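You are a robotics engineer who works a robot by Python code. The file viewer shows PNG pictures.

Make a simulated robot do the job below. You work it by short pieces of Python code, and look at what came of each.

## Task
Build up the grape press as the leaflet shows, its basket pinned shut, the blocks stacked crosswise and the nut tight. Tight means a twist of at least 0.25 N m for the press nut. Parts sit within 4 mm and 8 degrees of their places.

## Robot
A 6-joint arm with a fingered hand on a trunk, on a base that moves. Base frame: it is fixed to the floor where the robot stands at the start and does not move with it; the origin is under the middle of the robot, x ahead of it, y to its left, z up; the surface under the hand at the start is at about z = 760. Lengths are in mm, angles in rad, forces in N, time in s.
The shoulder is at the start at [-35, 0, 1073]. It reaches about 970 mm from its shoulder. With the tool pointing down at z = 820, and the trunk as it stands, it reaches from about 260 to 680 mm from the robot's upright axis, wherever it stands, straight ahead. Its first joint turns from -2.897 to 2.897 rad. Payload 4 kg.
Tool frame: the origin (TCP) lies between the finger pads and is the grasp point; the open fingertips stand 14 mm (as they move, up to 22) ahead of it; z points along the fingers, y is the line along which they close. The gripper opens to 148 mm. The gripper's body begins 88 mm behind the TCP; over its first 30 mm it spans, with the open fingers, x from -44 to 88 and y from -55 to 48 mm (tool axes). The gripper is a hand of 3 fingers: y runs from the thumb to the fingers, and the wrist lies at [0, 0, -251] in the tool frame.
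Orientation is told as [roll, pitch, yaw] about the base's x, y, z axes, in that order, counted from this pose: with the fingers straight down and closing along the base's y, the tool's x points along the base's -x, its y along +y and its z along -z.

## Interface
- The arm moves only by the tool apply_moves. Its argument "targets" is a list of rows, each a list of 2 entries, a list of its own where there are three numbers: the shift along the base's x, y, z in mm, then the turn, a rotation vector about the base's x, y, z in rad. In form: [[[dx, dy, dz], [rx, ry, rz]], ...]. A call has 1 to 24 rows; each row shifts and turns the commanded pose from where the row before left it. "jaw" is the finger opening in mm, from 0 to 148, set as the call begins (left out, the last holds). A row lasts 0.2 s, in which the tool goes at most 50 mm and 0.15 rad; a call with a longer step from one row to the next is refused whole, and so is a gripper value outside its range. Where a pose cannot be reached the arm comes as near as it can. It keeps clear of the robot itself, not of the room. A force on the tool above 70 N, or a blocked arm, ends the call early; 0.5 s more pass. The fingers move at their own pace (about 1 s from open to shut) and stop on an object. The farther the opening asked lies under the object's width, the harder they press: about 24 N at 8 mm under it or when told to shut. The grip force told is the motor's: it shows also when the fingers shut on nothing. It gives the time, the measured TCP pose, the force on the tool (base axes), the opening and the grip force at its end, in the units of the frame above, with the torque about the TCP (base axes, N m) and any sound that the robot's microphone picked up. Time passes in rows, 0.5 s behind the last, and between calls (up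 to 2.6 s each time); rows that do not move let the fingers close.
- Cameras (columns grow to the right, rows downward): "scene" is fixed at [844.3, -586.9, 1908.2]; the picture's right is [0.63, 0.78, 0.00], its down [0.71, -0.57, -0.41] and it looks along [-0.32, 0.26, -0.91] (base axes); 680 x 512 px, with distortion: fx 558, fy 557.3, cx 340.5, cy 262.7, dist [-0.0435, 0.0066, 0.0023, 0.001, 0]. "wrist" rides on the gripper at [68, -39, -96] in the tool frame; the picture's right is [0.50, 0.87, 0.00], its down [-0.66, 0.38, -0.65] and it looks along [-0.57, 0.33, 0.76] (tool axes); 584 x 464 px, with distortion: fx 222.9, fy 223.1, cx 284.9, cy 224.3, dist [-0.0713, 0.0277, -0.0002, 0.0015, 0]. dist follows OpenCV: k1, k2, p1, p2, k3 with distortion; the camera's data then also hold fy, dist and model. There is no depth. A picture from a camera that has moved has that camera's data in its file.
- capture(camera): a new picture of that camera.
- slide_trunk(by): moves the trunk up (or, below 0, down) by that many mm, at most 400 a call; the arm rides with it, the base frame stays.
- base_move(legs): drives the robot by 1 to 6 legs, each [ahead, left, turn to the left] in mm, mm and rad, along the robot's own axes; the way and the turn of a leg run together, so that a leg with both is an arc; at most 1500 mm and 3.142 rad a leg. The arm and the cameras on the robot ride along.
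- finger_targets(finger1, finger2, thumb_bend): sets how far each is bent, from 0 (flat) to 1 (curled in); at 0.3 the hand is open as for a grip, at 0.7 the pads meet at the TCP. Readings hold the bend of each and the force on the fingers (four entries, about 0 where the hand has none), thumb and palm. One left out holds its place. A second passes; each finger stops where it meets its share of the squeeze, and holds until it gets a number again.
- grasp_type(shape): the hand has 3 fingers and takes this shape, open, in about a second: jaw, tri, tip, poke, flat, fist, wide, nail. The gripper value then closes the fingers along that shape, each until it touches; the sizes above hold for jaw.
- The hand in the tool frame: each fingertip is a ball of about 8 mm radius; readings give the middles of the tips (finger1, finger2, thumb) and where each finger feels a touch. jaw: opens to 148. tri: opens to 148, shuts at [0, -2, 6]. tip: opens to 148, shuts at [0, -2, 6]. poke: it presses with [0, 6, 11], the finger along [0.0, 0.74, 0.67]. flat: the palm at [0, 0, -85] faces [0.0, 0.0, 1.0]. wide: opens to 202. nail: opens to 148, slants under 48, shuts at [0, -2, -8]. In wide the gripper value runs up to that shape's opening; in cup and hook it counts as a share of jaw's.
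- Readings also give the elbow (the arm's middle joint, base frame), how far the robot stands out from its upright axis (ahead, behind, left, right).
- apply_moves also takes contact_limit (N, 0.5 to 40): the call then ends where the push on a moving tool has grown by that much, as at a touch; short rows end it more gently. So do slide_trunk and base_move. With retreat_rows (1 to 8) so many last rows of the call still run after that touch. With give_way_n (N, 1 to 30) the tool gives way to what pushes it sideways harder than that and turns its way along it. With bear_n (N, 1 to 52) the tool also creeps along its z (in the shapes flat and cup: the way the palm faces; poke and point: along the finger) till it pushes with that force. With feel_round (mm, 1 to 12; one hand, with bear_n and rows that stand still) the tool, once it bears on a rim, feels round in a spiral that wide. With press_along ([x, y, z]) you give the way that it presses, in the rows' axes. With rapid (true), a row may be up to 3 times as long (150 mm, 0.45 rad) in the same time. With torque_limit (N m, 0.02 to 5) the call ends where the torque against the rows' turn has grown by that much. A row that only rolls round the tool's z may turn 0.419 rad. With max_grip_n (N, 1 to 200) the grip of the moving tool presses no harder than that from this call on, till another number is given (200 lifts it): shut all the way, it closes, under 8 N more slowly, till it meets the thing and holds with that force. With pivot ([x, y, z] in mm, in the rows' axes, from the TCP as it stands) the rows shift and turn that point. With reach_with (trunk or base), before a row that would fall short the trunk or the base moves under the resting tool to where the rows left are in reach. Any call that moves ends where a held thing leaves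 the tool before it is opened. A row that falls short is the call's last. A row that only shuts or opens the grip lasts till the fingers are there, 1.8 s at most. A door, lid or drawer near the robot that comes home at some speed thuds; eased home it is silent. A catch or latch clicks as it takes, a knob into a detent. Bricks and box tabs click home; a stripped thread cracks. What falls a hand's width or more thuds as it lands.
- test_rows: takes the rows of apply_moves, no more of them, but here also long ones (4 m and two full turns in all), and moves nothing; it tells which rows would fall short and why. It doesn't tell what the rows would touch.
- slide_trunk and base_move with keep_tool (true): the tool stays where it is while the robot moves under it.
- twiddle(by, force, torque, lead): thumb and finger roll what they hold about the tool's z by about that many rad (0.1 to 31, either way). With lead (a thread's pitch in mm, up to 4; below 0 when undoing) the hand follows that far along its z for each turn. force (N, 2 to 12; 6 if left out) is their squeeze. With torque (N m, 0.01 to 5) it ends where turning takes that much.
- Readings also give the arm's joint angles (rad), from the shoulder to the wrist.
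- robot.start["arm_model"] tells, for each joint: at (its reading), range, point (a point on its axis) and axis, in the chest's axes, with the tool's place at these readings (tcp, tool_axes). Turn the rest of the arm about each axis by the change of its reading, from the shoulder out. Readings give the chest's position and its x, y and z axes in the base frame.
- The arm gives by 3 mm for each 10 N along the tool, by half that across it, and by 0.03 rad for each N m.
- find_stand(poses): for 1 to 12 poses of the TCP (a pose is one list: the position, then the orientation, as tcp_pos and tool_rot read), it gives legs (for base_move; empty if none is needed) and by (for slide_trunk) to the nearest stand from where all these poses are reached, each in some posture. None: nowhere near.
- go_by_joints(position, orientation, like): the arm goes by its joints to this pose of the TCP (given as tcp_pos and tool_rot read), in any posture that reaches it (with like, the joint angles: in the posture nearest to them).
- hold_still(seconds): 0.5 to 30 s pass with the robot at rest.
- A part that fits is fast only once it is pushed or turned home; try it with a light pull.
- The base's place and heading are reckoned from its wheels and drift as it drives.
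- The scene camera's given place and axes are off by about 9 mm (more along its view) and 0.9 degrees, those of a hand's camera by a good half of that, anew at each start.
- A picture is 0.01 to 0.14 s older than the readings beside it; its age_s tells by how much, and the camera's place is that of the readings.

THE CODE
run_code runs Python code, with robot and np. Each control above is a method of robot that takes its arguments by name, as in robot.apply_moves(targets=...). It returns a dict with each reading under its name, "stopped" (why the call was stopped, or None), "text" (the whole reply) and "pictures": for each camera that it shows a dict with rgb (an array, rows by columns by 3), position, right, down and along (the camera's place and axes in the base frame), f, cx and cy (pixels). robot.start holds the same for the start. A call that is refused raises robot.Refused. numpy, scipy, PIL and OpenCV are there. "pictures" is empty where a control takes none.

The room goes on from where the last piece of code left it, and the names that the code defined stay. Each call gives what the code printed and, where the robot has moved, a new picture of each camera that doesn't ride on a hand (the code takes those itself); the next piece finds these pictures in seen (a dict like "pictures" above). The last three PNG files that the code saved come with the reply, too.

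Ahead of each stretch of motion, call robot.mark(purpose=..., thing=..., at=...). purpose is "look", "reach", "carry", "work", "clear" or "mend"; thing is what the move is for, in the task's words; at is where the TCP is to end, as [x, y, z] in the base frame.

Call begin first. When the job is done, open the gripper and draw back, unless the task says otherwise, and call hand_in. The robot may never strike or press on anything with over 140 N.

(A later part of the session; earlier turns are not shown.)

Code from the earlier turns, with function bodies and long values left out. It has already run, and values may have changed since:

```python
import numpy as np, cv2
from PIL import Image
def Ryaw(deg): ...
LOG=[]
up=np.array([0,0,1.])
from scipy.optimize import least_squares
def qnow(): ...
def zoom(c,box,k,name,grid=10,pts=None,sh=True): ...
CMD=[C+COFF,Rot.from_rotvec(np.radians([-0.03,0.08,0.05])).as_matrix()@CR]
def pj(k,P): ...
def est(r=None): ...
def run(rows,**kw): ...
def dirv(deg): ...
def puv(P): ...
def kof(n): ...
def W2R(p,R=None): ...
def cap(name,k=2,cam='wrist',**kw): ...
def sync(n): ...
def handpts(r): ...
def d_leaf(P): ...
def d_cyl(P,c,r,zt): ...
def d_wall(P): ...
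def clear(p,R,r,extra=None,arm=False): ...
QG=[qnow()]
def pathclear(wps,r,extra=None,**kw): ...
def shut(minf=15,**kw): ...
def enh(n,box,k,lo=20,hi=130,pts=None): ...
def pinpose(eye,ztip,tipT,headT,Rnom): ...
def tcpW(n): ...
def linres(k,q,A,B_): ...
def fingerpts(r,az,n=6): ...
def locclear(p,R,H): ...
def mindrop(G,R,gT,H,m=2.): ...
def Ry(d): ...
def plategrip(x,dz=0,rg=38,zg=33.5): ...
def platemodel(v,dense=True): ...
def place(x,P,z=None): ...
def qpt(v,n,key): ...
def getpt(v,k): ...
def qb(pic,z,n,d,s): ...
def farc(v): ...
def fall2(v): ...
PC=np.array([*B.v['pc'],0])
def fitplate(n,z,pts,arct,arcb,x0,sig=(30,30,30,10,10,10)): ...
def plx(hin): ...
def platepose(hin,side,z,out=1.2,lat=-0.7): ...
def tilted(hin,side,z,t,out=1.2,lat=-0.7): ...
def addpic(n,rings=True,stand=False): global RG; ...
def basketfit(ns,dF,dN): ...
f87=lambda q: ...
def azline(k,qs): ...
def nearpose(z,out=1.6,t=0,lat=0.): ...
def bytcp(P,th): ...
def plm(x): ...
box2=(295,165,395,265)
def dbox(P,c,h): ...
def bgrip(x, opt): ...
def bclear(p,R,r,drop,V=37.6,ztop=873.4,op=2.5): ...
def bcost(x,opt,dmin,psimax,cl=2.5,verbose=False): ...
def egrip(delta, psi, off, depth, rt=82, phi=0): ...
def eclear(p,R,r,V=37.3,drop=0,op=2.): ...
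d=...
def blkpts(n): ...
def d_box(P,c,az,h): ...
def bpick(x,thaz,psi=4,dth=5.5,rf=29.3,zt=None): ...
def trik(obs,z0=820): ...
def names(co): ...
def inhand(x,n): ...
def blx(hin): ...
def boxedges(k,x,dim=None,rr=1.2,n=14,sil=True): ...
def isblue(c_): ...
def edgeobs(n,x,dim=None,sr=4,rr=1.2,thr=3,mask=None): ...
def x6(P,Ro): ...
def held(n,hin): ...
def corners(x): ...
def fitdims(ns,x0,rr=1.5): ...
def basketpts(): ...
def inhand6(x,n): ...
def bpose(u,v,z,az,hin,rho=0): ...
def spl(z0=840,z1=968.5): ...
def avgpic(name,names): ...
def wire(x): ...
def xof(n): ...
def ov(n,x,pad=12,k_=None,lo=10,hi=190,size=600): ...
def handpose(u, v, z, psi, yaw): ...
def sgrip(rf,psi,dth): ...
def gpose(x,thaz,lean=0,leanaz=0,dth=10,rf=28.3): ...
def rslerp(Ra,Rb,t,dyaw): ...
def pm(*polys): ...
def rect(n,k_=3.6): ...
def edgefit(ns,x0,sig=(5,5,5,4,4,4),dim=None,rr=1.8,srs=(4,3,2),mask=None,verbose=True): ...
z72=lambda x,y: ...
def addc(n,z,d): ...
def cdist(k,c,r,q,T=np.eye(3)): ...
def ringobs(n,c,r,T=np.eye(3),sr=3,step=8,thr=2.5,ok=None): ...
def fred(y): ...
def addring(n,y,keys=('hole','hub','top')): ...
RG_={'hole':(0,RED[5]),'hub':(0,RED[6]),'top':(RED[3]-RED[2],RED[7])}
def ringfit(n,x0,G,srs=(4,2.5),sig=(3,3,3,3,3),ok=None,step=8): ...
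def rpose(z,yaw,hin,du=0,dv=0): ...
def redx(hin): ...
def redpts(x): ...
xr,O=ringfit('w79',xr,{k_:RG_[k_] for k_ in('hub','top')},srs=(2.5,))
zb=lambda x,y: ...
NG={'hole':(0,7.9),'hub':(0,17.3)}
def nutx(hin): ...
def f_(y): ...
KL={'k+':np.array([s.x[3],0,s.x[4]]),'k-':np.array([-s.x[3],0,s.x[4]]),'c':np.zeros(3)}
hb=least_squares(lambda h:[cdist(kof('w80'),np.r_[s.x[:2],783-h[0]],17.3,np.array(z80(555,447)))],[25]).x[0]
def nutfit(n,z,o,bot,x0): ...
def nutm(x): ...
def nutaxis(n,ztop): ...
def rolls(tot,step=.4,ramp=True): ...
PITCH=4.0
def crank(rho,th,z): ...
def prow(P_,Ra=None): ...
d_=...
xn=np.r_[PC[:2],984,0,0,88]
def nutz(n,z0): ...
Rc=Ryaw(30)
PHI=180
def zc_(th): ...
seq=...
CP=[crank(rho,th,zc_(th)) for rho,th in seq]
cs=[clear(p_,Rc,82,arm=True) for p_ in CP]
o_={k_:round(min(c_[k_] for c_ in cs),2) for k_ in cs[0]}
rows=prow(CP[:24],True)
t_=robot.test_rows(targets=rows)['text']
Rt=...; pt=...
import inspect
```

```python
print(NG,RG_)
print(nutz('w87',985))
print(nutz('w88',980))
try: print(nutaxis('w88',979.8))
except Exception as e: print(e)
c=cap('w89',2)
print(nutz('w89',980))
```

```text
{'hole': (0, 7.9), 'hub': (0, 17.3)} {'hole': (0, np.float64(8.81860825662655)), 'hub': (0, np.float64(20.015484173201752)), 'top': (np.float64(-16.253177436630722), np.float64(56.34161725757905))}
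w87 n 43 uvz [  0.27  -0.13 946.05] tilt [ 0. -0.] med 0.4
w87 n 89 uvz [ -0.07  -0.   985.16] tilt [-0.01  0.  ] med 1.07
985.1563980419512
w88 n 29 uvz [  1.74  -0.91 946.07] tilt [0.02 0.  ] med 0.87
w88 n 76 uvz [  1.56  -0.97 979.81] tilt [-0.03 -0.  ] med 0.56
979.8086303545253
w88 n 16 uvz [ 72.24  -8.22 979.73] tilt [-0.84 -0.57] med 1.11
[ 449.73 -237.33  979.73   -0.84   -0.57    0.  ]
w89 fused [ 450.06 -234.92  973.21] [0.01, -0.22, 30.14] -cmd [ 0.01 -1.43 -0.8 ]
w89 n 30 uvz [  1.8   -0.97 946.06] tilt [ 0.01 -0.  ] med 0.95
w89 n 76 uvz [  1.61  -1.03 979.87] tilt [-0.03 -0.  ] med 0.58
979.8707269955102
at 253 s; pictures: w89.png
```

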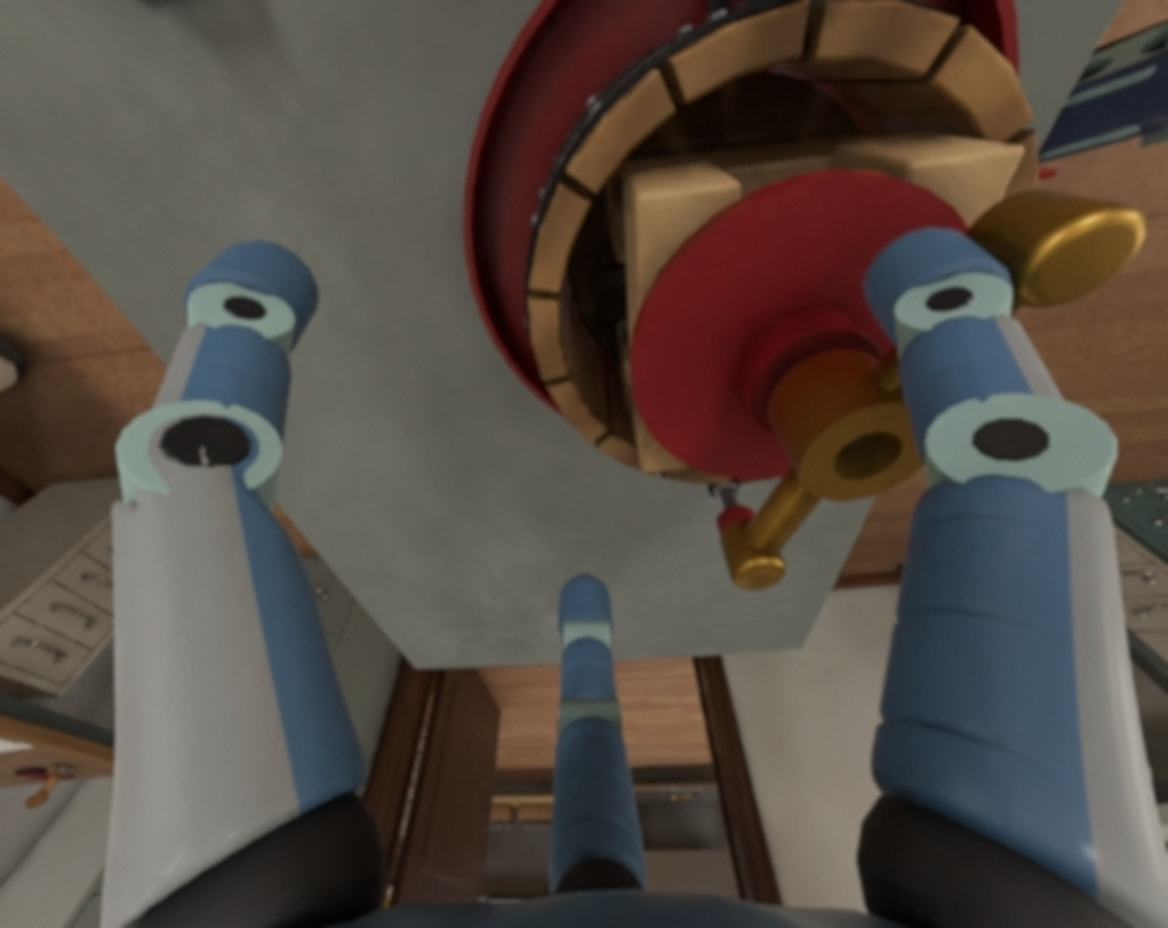

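```python
z0_=CP[23][2]
CP2=[crank(37.5,-480-30*i,z0_-3.0*i/12) for i in range(1,25)]
print(np.round(puv(CP2[0]),1),np.round(puv(CP2[-1]),1))
robot.mark(purpose='work',thing='press nut',at=[float(a) for a in W2R(CP2[-1],Rc)[0]])
r=run(prow(CP2))
c=cap('w90',2)
print(nutz('w90',973.2))
```

```text
[ 52.9   2.5 973.5] [ 70.9  -4.7 967.7]
t 258.8 stop None pos [458.6, -220.8, 974.2] rpy° [ 1.6 -0.1 25.9] F [24.2, 33.7, 16.6] M [0.66, 0.86, -2.18] gap 144.5 ff 0.0
   q [0.264, 0.319, 0.0, 1.677, 0.084, 1.0, -2.316] tips [[31.3, 46.9, 9.6], [-70.5, 41.7, 5.9], [0.6, -81.5, 6.3]] fF [54.1, 0.0, 0.1, 0.0, 0.0, 0.0] base [-9.0, -111.7, 0.012]
    ['touch: [[36.6, 44.6, 6.9], -, -]', "joints allow a turn about the tool's z of: [5.411, -0.524]"]
   est [ 457.93 -220.1   974.78] est-cmd [ 7.89 13.82  7.01] [1.48, 0.58, -4.53]
w90 fused [ 458.6  -220.1   975.06] [1.62, -0.06, 25.89] -cmd [ 8.55 13.83  7.3 ]
w90 n 36 uvz [  0.02  -1.53 946.04] tilt [-0.01 -0.  ] med 1.09
w90 n 68 uvz [  0.16  -1.28 973.87] tilt [-0.02 -0.01] med 0.96
973.8691116501586
at 259 s; pictures: scene, w90.png
```

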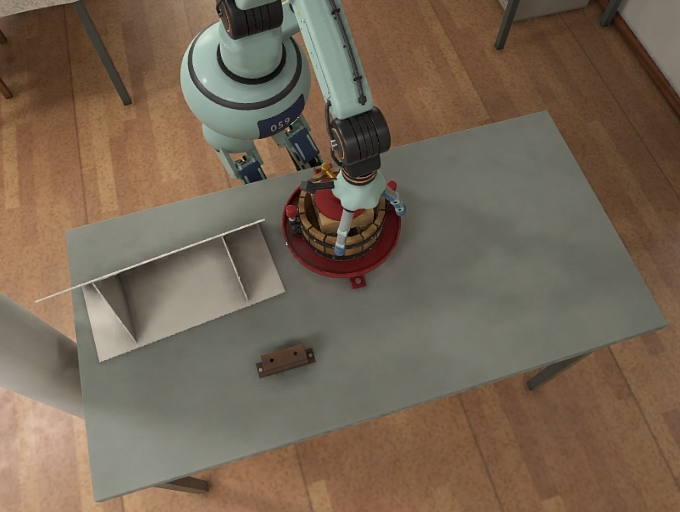

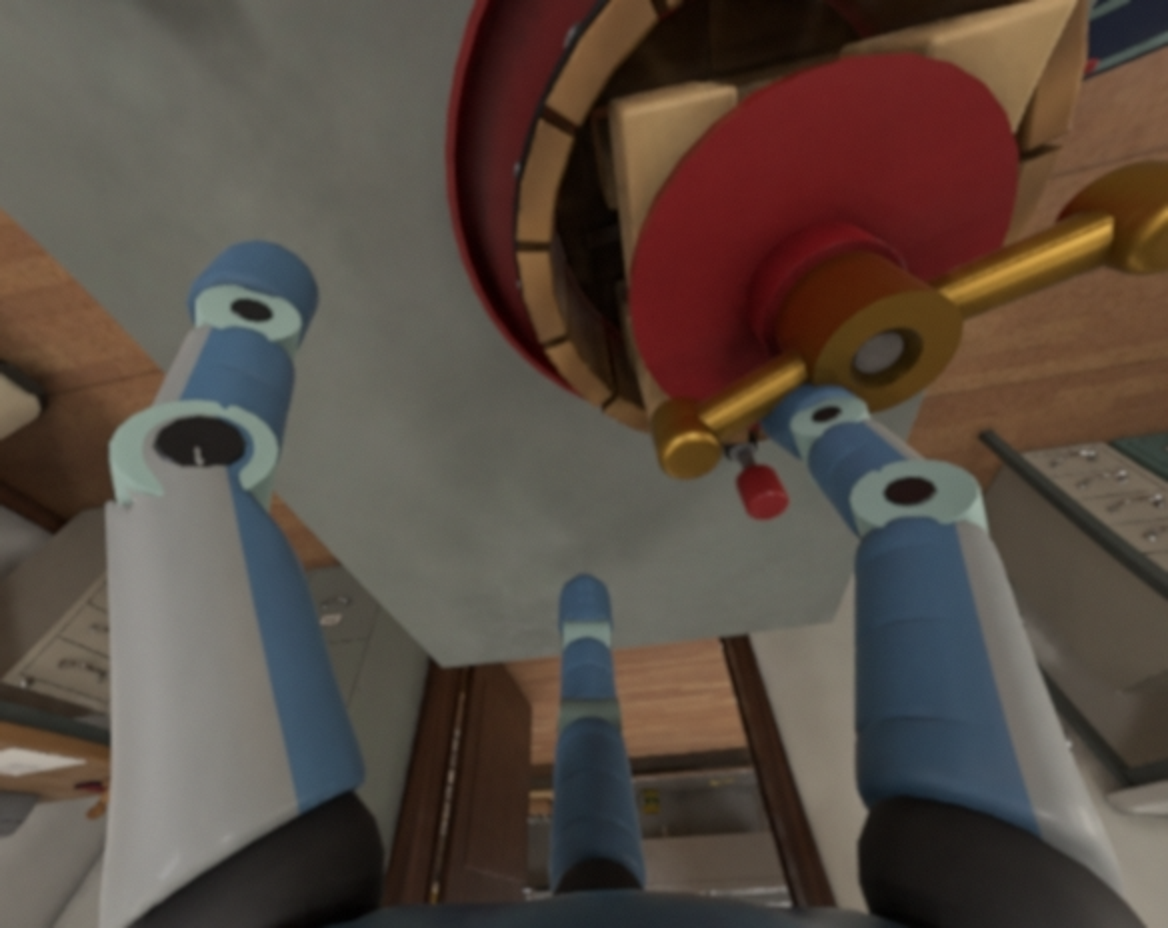

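```python
print(r['text'])
print({k:v for k,v in r.items() if k not in('text','pictures')})
p_,R_=est(r);print(p_)
F_=np.array(r['force']) if 'force' in r else None
print(hb,KL)
im=enh('w90',(360,90,500,230),7,10,170);cv2.imwrite('z90.png',im[:,:,::-1])
```

```text
time: 258.8
tcp_pos: [458.6, -220.8, 974.2]
tool_rot: [0.028, -0.002, 0.452]
contact_force: [24.2, 33.7, 16.6]
moment: [0.66, 0.86, -2.18]
finger_gap: 144.5
finger_force: 0.0
shape: jaw
bend: [0.46, 0.3, 0.31]
finger forces: [54.1, 0.0, 0.1, 0.0, 0.0, 0.0]
fingertips: [[31.3, 46.9, 9.6], [-70.5, 41.7, 5.9], [0.6, -81.5, 6.3]]
touch: [[36.6, 44.6, 6.9], -, -]
joint angles: [0.264, 0.319, 0.0, 1.677, 0.084, 1.0, -2.316]
elbow: [162.3, -149.8, 1387.3]
joints allow a turn about the tool's z of: [5.411, -0.524]
trunk travel left (down, up): [-225.0, 92.0]
robot x, y, heading: [-9.0, -111.7, 0.012]
stands out: [524.0, 301.0, 360.0, 260.0]
chest position: [-70.0, -107.1, 1078.1]
chest axes: [[0.9853, 0.012, -0.1703], [-0.0128, 0.9999, -0.0036], [0.1703, 0.0057, 0.9854]]
{'stopped': None, 'time': 258.8, 'tcp_pos': [458.6, -220.8, 974.2], 'tool_rot': [0.028, -0.002, 0.452], 'contact_force': [24.2, 33.7, 16.6], 'moment': [0.66, 0.86, -2.18], 'finger_gap': 144.5, 'finger_force': 0.0, 'shape': 'jaw', 'bend': [0.46, 0.3, 0.31], 'finger forces': [54.1, 0.0, 0.1, 0.0, 0.0, 0.0], 'fingertips': [[31.3, 46.9, 9.6], [-70.5, 41.7, 5.9], [0.6, -81.5, 6.3]], 'touch': [[36.6, 44.6, 6.9], None, None], 'joint angles': [0.264, 0.319, 0.0, 1.677, 0.084, 1.0, -2.316], 'elbow': [162.3, -149.8, 1387.3], "joints allow a turn about the tool's z of": [5.411, -0.524], 'trunk travel left (down, up)': [-225.0, 92.0], 'robot x, y, heading': [-9.0, -111.7, 0.012], 'stands out': [524.0, 301.0, 360.0, 260.0], 'chest position': [-70.0, -107.1, 1078.1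], 'chest axes': [[0.9853, 0.012, -0.1703], [-0.0128, 0.9999, -0.0036], [0.1703, 0.0057, 0.9854]]}
[ 457.93 -220.1   974.78]
24.168656250202808 {'k+': array([52.02,  0.  ,  3.02]), 'k-': array([-52.02,   0.  ,   3.02]), 'c': array([0., 0., 0.])}
at 259 s; pictures: z90.png
```

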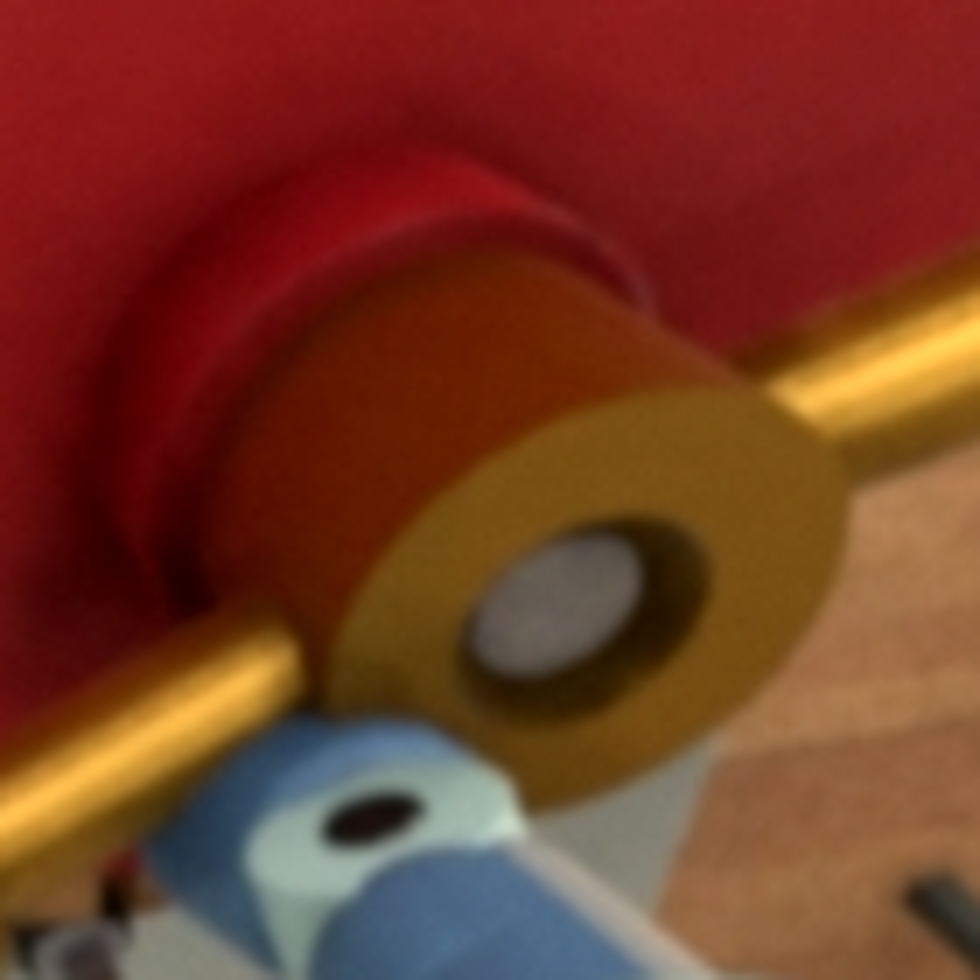

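```python
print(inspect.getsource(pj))
xr2,O=ringfit('w90',np.r_[xr[:3],0,0],{'top':RG_['top']},srs=(3,2),sig=(3,3,.05,.05,.05),step=6)
def circ(z,r_,c=xr2): return np.array([[c[0]+r_*np.cos(a),c[1]+r_*np.sin(a),z] for a in np.linspace(0,2*np.pi,48,endpoint=False)])
box=(360,90,500,230);k=7
im=enh('w90',box,k,10,130)
for z,r_,col in((946.1,17.3,(0,255,0)),(949.7,17.3,(0,255,255)),(946.1,20,(255,255,255)),(973.87,17.3,(0,255,0))):
    for q in pj('w90',circ(z,r_)): cv2.circle(im,(int(round((q[0]-box[0]+.5)*k-.5)),int(round((q[1]-box[1]+.5)*k-.5))),2,col,-1)
cv2.imwrite('z90.png',im[:,:,::-1])
pt,Rt=tcpW('w90')
F_=np.array(r['contact_force']);M_=np.array(r['moment'])
d=(pt-np.r_[xr2[:2],pt[2]])/1000
print('twist about spindle',M_[2]+np.cross(d,F_)[2])
tp=pt+Rt@np.array(r['touch'][0]);print('touch',tp-np.r_[xr2[:2],0], np.cross((tp-np.r_[xr2[:2],0])/1000,F_)[2])
tp=pt+Rt@np.array(r['fingertips'][0]);print('tip',tp-np.r_[xr2[:2],0])
```

```text
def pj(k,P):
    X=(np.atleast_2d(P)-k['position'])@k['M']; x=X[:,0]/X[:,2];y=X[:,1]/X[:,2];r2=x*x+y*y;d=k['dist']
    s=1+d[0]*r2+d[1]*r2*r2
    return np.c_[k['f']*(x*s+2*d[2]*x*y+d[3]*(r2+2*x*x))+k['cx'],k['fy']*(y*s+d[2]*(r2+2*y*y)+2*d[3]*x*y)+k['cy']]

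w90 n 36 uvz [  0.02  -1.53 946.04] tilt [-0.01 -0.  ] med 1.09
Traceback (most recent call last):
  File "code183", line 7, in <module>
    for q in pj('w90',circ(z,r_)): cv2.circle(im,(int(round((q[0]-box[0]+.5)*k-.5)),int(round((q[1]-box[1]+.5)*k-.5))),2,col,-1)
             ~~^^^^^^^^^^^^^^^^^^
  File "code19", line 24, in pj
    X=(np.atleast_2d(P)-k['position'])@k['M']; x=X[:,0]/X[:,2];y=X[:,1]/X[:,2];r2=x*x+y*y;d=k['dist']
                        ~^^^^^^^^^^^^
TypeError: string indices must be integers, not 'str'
at 259 s; pictures: none, as the robot has not moved
```

```python
for z,r_,col in((946.1,17.3,(0,255,0)),(949.7,17.3,(0,255,255)),(946.1,20,(255,255,255)),(973.87,17.3,(0,255,0))):
    for q in pj(kof('w90'),circ(z,r_)): cv2.circle(im,(int(round((q[0]-box[0]+.5)*k-.5)),int(round((q[1]-box[1]+.5)*k-.5))),2,col,-1)
cv2.imwrite('z90.png',im[:,:,::-1])
pt,Rt=tcpW('w90')
F_=np.array(r['contact_force']);M_=np.array(r['moment'])
d=(pt-np.r_[xr2[:2],pt[2]])/1000
print('twist about spindle',M_[2]+np.cross(d,F_)[2])
tp=pt+Rt@np.array(r['touch'][0]);print('touch',tp-np.r_[xr2[:2],0], np.cross((tp-np.r_[xr2[:2],0])/1000,F_)[2])
tp=pt+Rt@np.array(r['fingertips'][0]);print('tip',tp-np.r_[xr2[:2],0])
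```

```text
twist about spindle 0.6810928101018376
touch [ 20.19   7.38 969.31] 0.5017462415587521
tip [ 23.95  11.8  966.69]
at 259 s; pictures: z90.png
```

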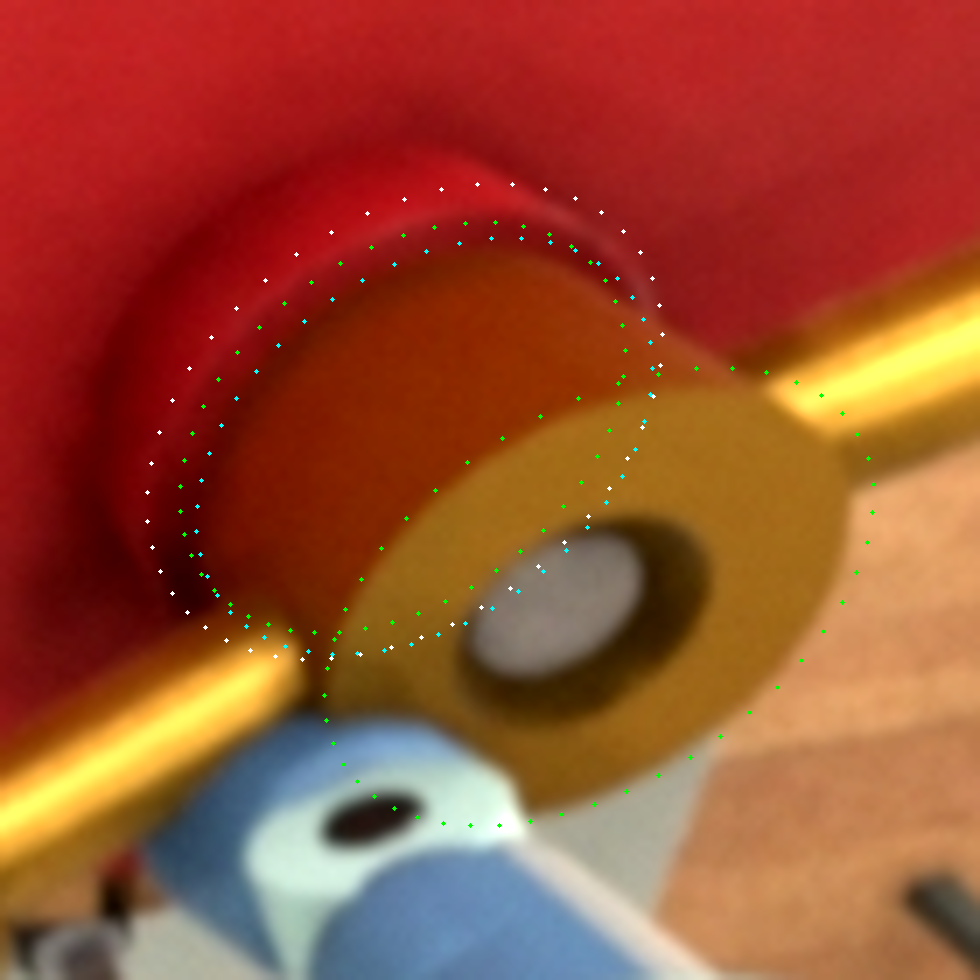

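```python
def fpos(x,y,z): return PC*[1,1,0]+np.array([x,y,0.])-82*dirv(PHI)+up*z
E=[fpos(-6,-24,968.7),fpos(7,-13,970),fpos(18,0,971.3),fpos(26,13,972.5),fpos(32,24,976)]
PF=np.array([335.,-225.,1115.])
EX=[fpos(34,27,992),fpos(28,24,1018),np.array([468.,-187,1045]),np.array([430.,-198,1070]),np.array([390.,-209,1093]),np.array([356.,-219,1108]),PF]
rows=prow(E+EX)
print(np.round([np.linalg.norm(a[0]) for a in rows],1))
print(robot.test_rows(targets=rows)['text'])
for p in E+EX: print(np.round(puv(p),1))
```

```text
[15.3 17.1 17.1 15.3 13.  16.4 26.9 40.6 46.8 47.4 38.5 22.9]
every row is in reach
fingertips at the last pose, as now bent (base frame): [[285.0, -201.0, 1105.0], [376.0, -155.0, 1109.0], [377.0, -297.0, 1109.0]]
[ 79.3   8.2 968.7]
[ 86.8  23.4 970. ]
[ 91.8  39.7 971.3]
[ 94.   54.8 972.5]
[ 95.1  67.3 976. ]
[ 95.7  70.8 992. ]
[  91.4   65.7 1018. ]
[  69.    45.2 1045. ]
[  38.5   20.  1070. ]
[   6.2   -5.9 1093. ]
[ -21.1  -28.6 1108. ]
[ -38.   -42.5 1115. ]
at 259 s; pictures: scene
```

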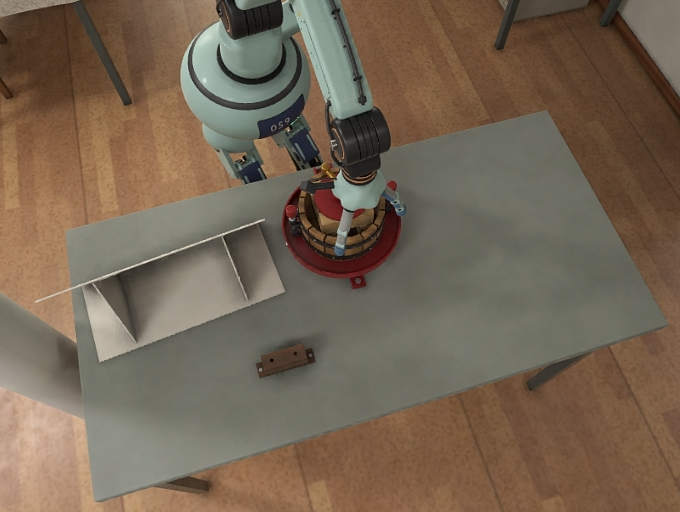

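```python
robot.mark(purpose='clear',thing='press nut',at=[float(a) for a in W2R(E[-1],Rc)[0]])
r=run(prow(E))
print([l for l in r['text'].split('\n') if 'sound' in l.lower() or 'heard' in l.lower()])
c=cap('w91',2)
```

```text
t 260.3 stop None pos [504.8, -174.3, 974.4] rpy° [-0.1 -0.9 29.1] F [9.5, 6.4, -2.8] M [0.05, -0.29, -0.47] gap 147.5 ff 0.0
   q [0.14, 0.389, 0.0, 1.555, 0.038, 1.016, -2.224] tips [[91.5, 30.2, -0.6], [-70.5, 41.7, 5.9], [0.6, -81.5, 6.3]] fF [12.6, 0.0, 0.0, 0.0, 0.1, 0.0] base [-9.4, -111.8, 0.012]
    ['touch: [[99.7, 28.8, 2.5], -, -]', "joints allow a turn about the tool's z of: [5.236, -0.698]"]
   est [ 504.19 -174.14  974.13] est-cmd [ 3.77  2.95 -1.8 ] [0.37, -0.91, -1.3]
[]
w91 fused [ 505.17 -173.85  974.28] [-0.1, -0.91, 29.11] -cmd [ 4.75  3.25 -1.66]
at 260 s; pictures: scene, w91.png
```

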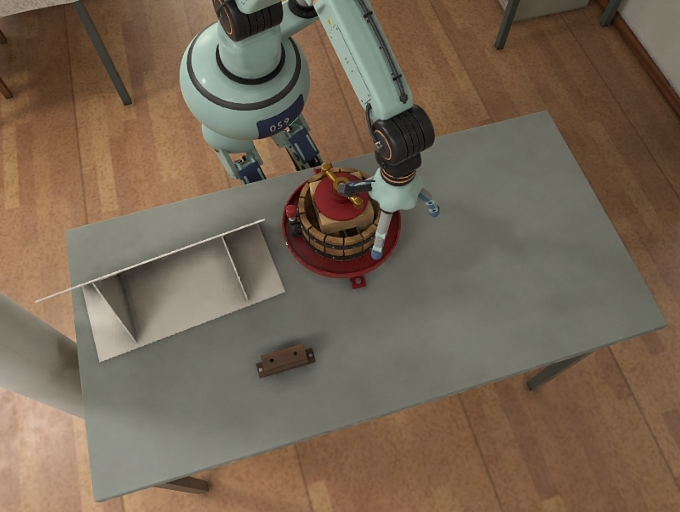

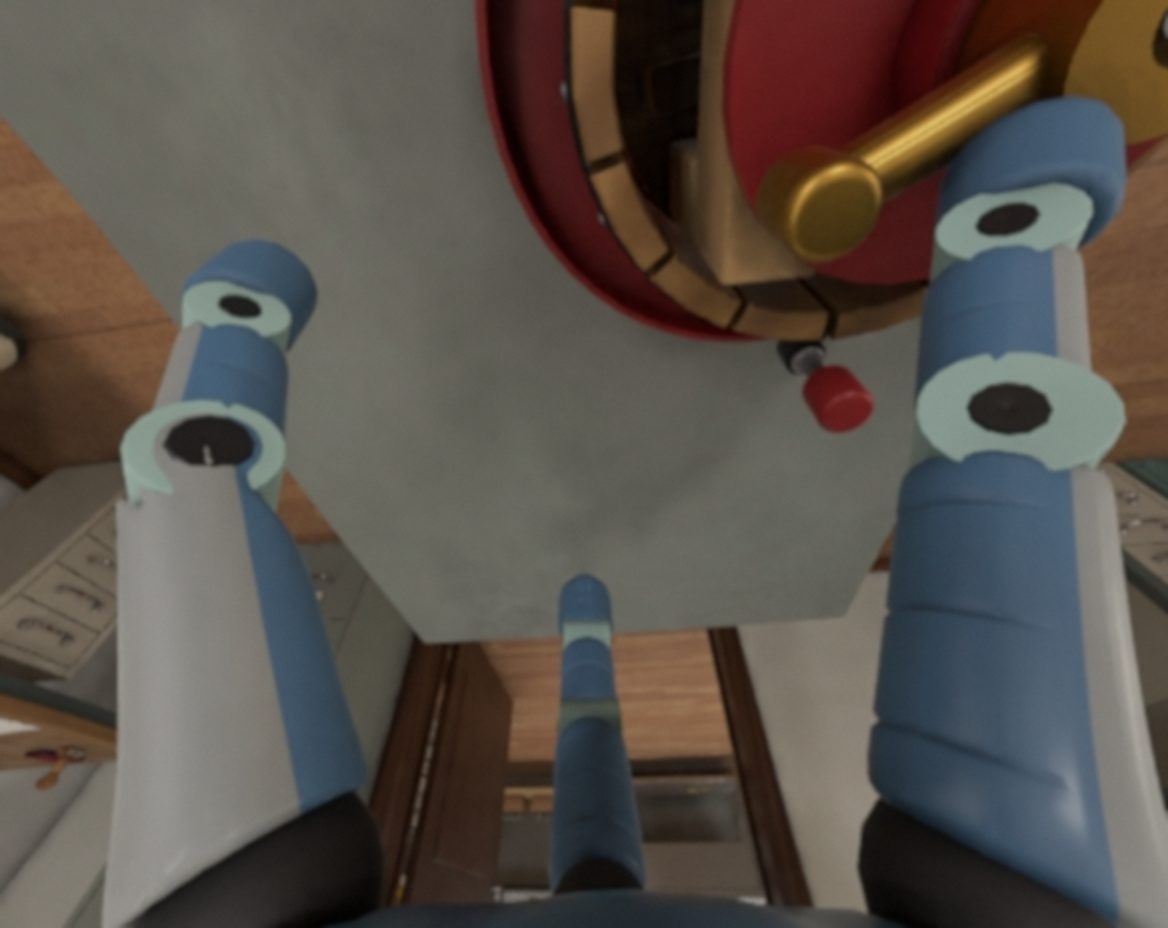

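```python
print(r['text'])
pt,Rt=tcpW('w91')
F_=np.array(r['contact_force']);M_=np.array(r['moment'])
d=(pt-np.r_[PC[:2],pt[2]])/1000
print('twist',M_[2]+np.cross(d,F_)[2])
print('touch',pt+Rt@np.array(r['touch'][0])-np.r_[PC[:2],0],'tip',pt+Rt@np.array(r['fingertips'][0])-np.r_[PC[:2],0])
for q in LOG[-6:]: print(q['time'],q['bend'],q['fingertips'][0],q['finger forces'])
```

```text
time: 260.3
tcp_pos: [504.8, -174.3, 974.4]
tool_rot: [-0.002, -0.016, 0.508]
contact_force: [9.5, 6.4, -2.8]
moment: [0.05, -0.29, -0.47]
finger_gap: 147.5
finger_force: 0.0
shape: jaw
bend: [0.19, 0.3, 0.28]
finger forces: [12.6, 0.0, 0.0, 0.0, 0.1, 0.0]
fingertips: [[91.5, 30.2, -0.6], [-70.5, 41.7, 5.9], [0.6, -81.5, 6.3]]
touch: [[99.7, 28.8, 2.5], -, -]
joint angles: [0.14, 0.389, 0.0, 1.555, 0.038, 1.016, -2.224]
elbow: [187.5, -134.7, 1374.0]
joints allow a turn about the tool's z of: [5.236, -0.698]
trunk travel left (down, up): [-225.0, 92.0]
robot x, y, heading: [-9.4, -111.8, 0.012]
stands out: [567.0, 302.0, 355.0, 260.0]
chest position: [-70.1, -111.4, 1077.9]
chest axes: [[0.9854, 0.0121, -0.1699], [-0.0124, 0.9999, -0.0006], [0.1699, 0.0027, 0.9855]]
twist 0.03163846487723421
touch [ 17.55   4.6  970.07] tip [ 24.02   9.75 973.31]
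240.5 [0.63, 0.65, 0.61] [18.0, 11.9, 5.2] [19.4, 18.3, 0.0, 0.0, 22.3, 0.0]
243.3 [0.63, 0.65, 0.61] [18.1, 12.7, 4.9] [19.7, 17.8, 0.0, 0.0, 21.5, 0.0]
248.3 [0.3, 0.3, 0.3] [70.5, 41.4, 5.8] [0.1, 0.1, 0.0, 0.0, 0.1, 0.0]
253.5 [0.3, 0.3, 0.3] [72.0, 39.4, 6.5] [1.2, 0.0, 0.0, 0.1, 0.0, 0.0]
258.8 [0.46, 0.3, 0.31] [31.3, 46.9, 9.6] [54.1, 0.0, 0.1, 0.0, 0.0, 0.0]
260.3 [0.19, 0.3, 0.28] [91.5, 30.2, -0.6] [12.6, 0.0, 0.0, 0.0, 0.1, 0.0]
at 260 s; pictures: none, as the robot has not moved
```

```python
EX=[fpos(42,29,982),fpos(48,32,999),fpos(42,30,1024),np.array([482.,-181,1051]),np.array([443.,-193,1076]),np.array([400.,-206,1096]),np.array([360.,-218,1109]),PF]
rows=prow(EX)
print(np.round([np.linalg.norm(a[0]) for a in rows],1))
assert max(np.linalg.norm(a[0]) for a in rows)<50
robot.mark(purpose='clear',thing='press nut',at=[float(a) for a in W2R(PF,Rc)[0]])
r=run(rows)
print(r['text'])
c=cap('w92',2)
c=cap('s92',3,'scene',save=False)
print(box2)
im=enh('s92',box2,6,0,220);cv2.imwrite('z92.png',im[:,:,::-1])
```

```text
[12.7 18.3 25.8 40.6 47.9 49.2 43.7 26.6]
t 262.4 stop None pos [337.2, -225.0, 1115.9] rpy° [ 0.1 -0.2 30.1] F [-0.8, 0.1, 0.1] M [0.02, -0.03, 0.01] gap 147.4 ff 0.0
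   q [0.356, -0.11, 0.0, 1.859, 0.068, 1.234, -2.456] tips [[71.6, 40.7, 6.6], [-70.5, 41.7, 5.9], [0.6, -81.5, 6.3]] fF [0.0, 0.1, 0.0, 0.0, 0.1, 0.0] base [-9.3, -111.7, 0.012]
    ["joints allow a turn about the tool's z of: [5.411, -0.524]"]
   est [ 336.4  -225.38 1115.38] est-cmd [1.13 0.74 0.18] [0.26, -0.22, -0.32]
time: 262.4
tcp_pos: [337.2, -225.0, 1115.9]
tool_rot: [0.002, -0.004, 0.526]
contact_force: [-0.8, 0.1, 0.1]
moment: [0.02, -0.03, 0.01]
finger_gap: 147.4
finger_force: 0.0
shape: jaw
bend: [0.3, 0.3, 0.3]
finger forces: [0.0, 0.1, 0.0, 0.0, 0.1, 0.0]
fingertips: [[71.6, 40.7, 6.6], [-70.5, 41.7, 5.9], [0.6, -81.5, 6.3]]
joint angles: [0.356, -0.11, 0.0, 1.859, 0.068, 1.234, -2.456]
elbow: [16.7, -111.7, 1443.2]
joints allow a turn about the tool's z of: [5.411, -0.524]
trunk travel left (down, up): [-225.0, 92.0]
robot x, y, heading: [-9.3, -111.7, 0.012]
stands out: [397.0, 302.0, 354.0, 260.0]
chest position: [-71.2, -112.8, 1077.4]
chest axes: [[0.9856, 0.0125, -0.1687], [-0.0126, 0.9999, 0.0001], [0.1687, 0.0021, 0.9857]]
w92 fused [ 336.39 -225.36 1115.34] [0.13, -0.24, 30.08] -cmd [1.61 1.08 0.2 ]
(295, 165, 395, 265)
at 262 s; pictures: scene, w92.png, z92.png
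```

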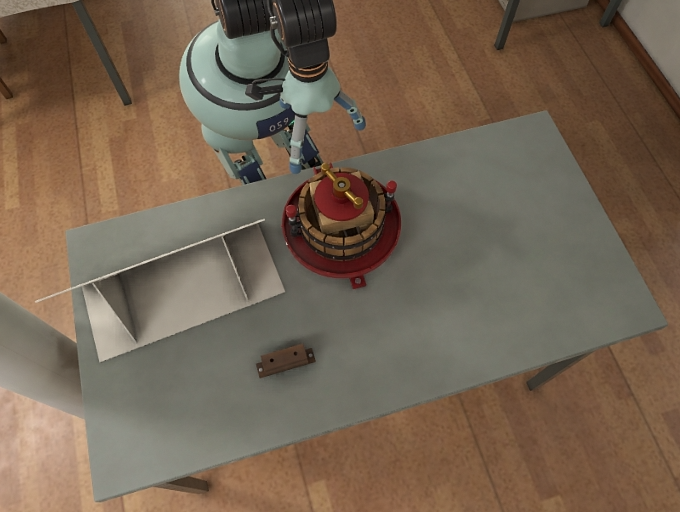

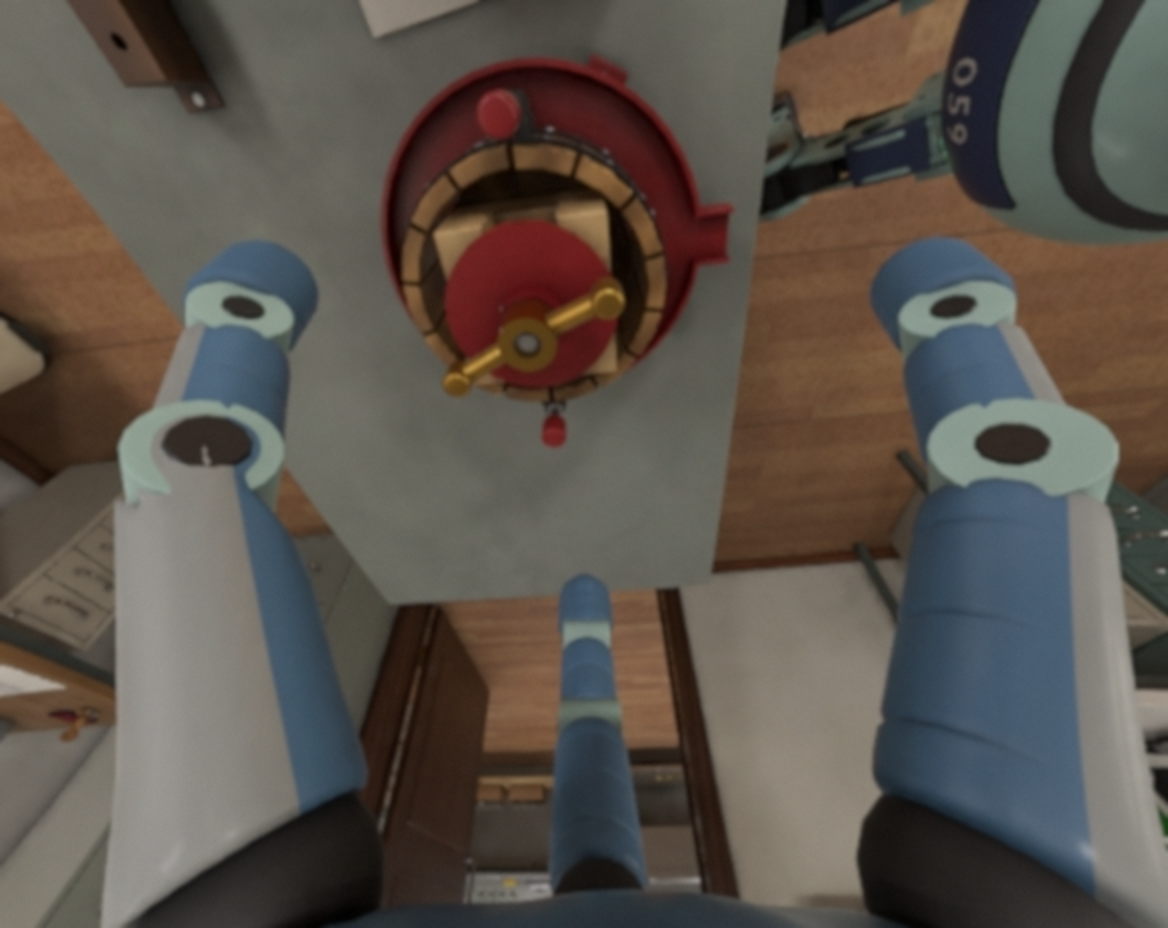

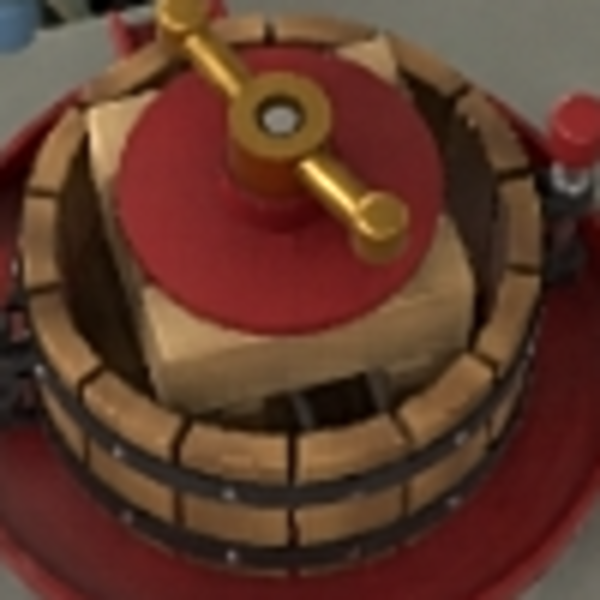

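```python
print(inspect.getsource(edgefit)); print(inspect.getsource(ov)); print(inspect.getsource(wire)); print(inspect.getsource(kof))
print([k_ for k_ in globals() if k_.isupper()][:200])
def bpz(n,q,z):
    k=kof(n)
    s=least_squares(lambda y:(pj(k,[y[0],y[1],z])[0]-q),PC[:2]);return s.x
# knob tops (2x picture coordinates)
for n,a,b in (('w92',(456,383),(610,298)),('w90',(688,454),(1158,236))):
    A=bpz(n,np.array(a)/2-.25,976.5);B_=bpz(n,np.array(b)/2-.25,976.5);print(n,A,B_,np.linalg.norm(A-B_),np.degrees(np.arctan2(*(A-B_)[::-1])))
print('w91',bpz('w91',np.array((835,208))/2-.25,976.5)-PC[:2], 'w90',bpz('w90',np.array((688,454))/2-.25,976.5)-PC[:2])
print(nutz('w92',973.5))
im=enh('w92',(180,20,380,240),5,0,200);cv2.imwrite('z92.png',im[:,:,::-1])
```

```text
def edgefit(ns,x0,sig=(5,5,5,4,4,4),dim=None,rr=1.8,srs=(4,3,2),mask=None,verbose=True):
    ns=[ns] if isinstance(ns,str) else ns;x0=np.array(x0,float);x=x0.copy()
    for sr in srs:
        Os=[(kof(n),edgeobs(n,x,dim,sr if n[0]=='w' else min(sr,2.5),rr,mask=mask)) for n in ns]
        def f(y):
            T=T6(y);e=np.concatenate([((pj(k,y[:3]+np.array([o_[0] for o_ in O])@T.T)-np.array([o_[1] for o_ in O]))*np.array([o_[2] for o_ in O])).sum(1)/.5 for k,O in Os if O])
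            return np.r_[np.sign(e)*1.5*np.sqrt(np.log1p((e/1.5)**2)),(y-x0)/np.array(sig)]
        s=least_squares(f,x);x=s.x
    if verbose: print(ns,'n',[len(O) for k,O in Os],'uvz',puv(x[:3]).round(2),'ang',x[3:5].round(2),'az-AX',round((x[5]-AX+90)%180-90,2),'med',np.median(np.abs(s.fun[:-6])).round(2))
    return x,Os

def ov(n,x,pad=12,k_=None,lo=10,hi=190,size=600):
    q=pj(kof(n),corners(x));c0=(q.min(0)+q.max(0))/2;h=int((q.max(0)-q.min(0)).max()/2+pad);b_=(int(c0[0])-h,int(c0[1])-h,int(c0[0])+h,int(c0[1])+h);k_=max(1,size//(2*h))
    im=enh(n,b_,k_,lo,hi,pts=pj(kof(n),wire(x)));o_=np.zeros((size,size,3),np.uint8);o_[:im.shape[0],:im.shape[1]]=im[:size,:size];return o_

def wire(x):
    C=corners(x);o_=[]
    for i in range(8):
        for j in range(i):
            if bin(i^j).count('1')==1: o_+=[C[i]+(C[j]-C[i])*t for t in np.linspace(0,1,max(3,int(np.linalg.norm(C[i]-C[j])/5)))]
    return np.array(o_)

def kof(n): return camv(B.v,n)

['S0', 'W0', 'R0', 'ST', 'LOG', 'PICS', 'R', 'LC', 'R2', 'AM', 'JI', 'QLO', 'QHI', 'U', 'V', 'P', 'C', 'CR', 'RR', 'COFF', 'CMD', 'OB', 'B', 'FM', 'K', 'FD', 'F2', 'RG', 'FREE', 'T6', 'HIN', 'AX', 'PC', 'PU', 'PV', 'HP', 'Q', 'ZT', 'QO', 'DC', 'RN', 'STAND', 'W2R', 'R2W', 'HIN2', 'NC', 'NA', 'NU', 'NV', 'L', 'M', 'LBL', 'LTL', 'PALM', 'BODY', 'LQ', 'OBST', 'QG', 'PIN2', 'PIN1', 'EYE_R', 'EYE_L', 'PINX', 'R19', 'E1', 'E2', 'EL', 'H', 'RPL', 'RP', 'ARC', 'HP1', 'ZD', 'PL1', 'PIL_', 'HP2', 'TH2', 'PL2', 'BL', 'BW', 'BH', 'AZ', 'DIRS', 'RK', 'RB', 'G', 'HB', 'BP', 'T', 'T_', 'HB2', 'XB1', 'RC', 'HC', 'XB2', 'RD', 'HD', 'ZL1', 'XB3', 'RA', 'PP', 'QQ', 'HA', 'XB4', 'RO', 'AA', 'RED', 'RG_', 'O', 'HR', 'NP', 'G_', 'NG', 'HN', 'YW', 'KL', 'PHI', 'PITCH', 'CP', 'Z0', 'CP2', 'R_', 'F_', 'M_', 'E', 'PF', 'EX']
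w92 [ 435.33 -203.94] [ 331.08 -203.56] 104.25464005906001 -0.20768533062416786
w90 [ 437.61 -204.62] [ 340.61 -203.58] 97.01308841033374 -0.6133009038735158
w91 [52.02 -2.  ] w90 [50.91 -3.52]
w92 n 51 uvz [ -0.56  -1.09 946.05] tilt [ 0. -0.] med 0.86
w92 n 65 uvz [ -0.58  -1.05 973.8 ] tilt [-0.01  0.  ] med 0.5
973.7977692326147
at 262 s; pictures: z92.png
```

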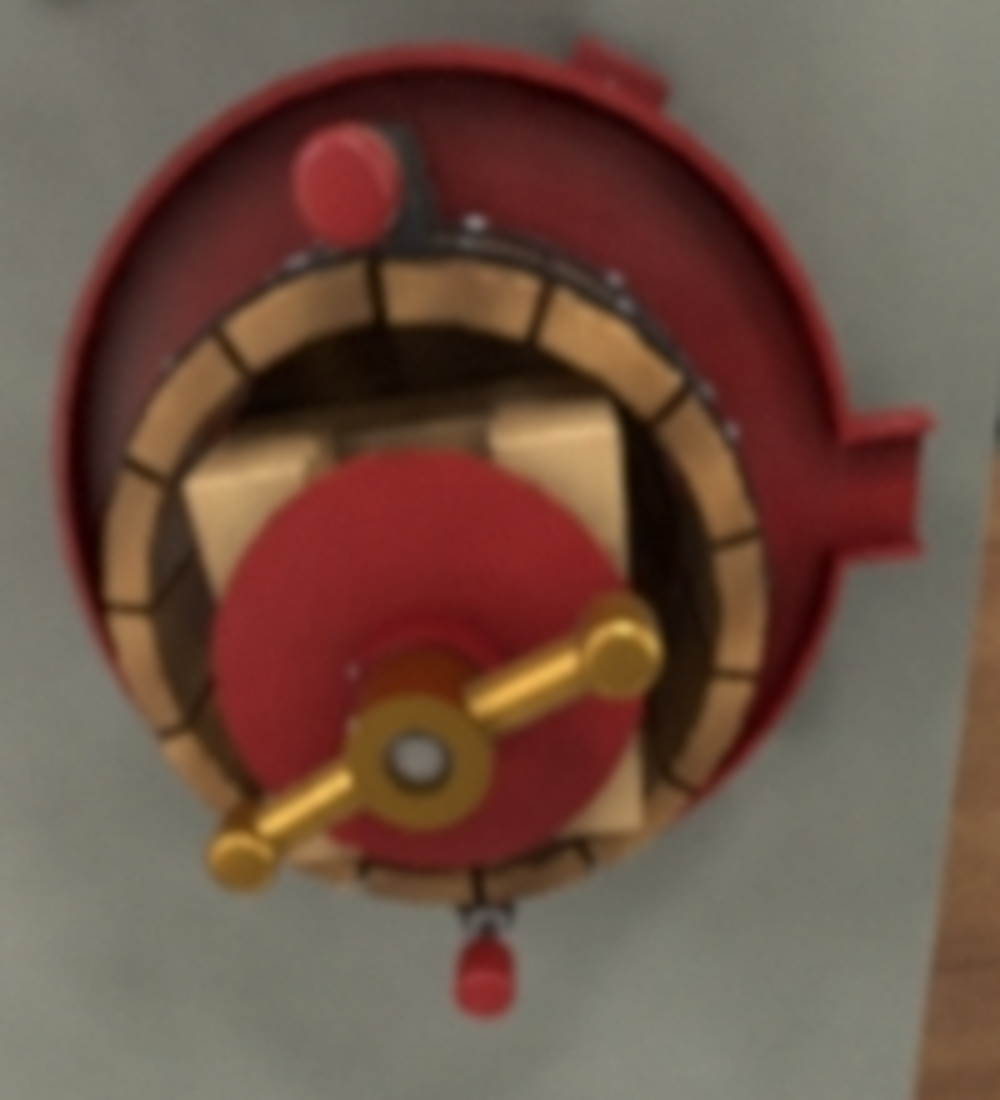

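```python
def chroma(n,box,k):
    im=zoom(n,box,k,None,sh=False).astype(np.float32);im=cv2.GaussianBlur(im,(0,0),k*.4)
    g=(im[...,1]-im[...,2]+0.)/(im[...,0]+8);g=np.clip((g+.08)/.5,0,1)*255
    e=np.clip(im/110,0,1)**.7*255
    return np.hstack([e.astype(np.uint8),np.repeat(g[...,None],3,2).astype(np.uint8)])
a=chroma('w90',(365,100,490,215),6);b=chroma('w89',(360,145,485,260),6)
cv2.imwrite('z90.png',np.vstack([a,b])[:,:,::-1])
```

```text
at 262 s; pictures: z90.png
```

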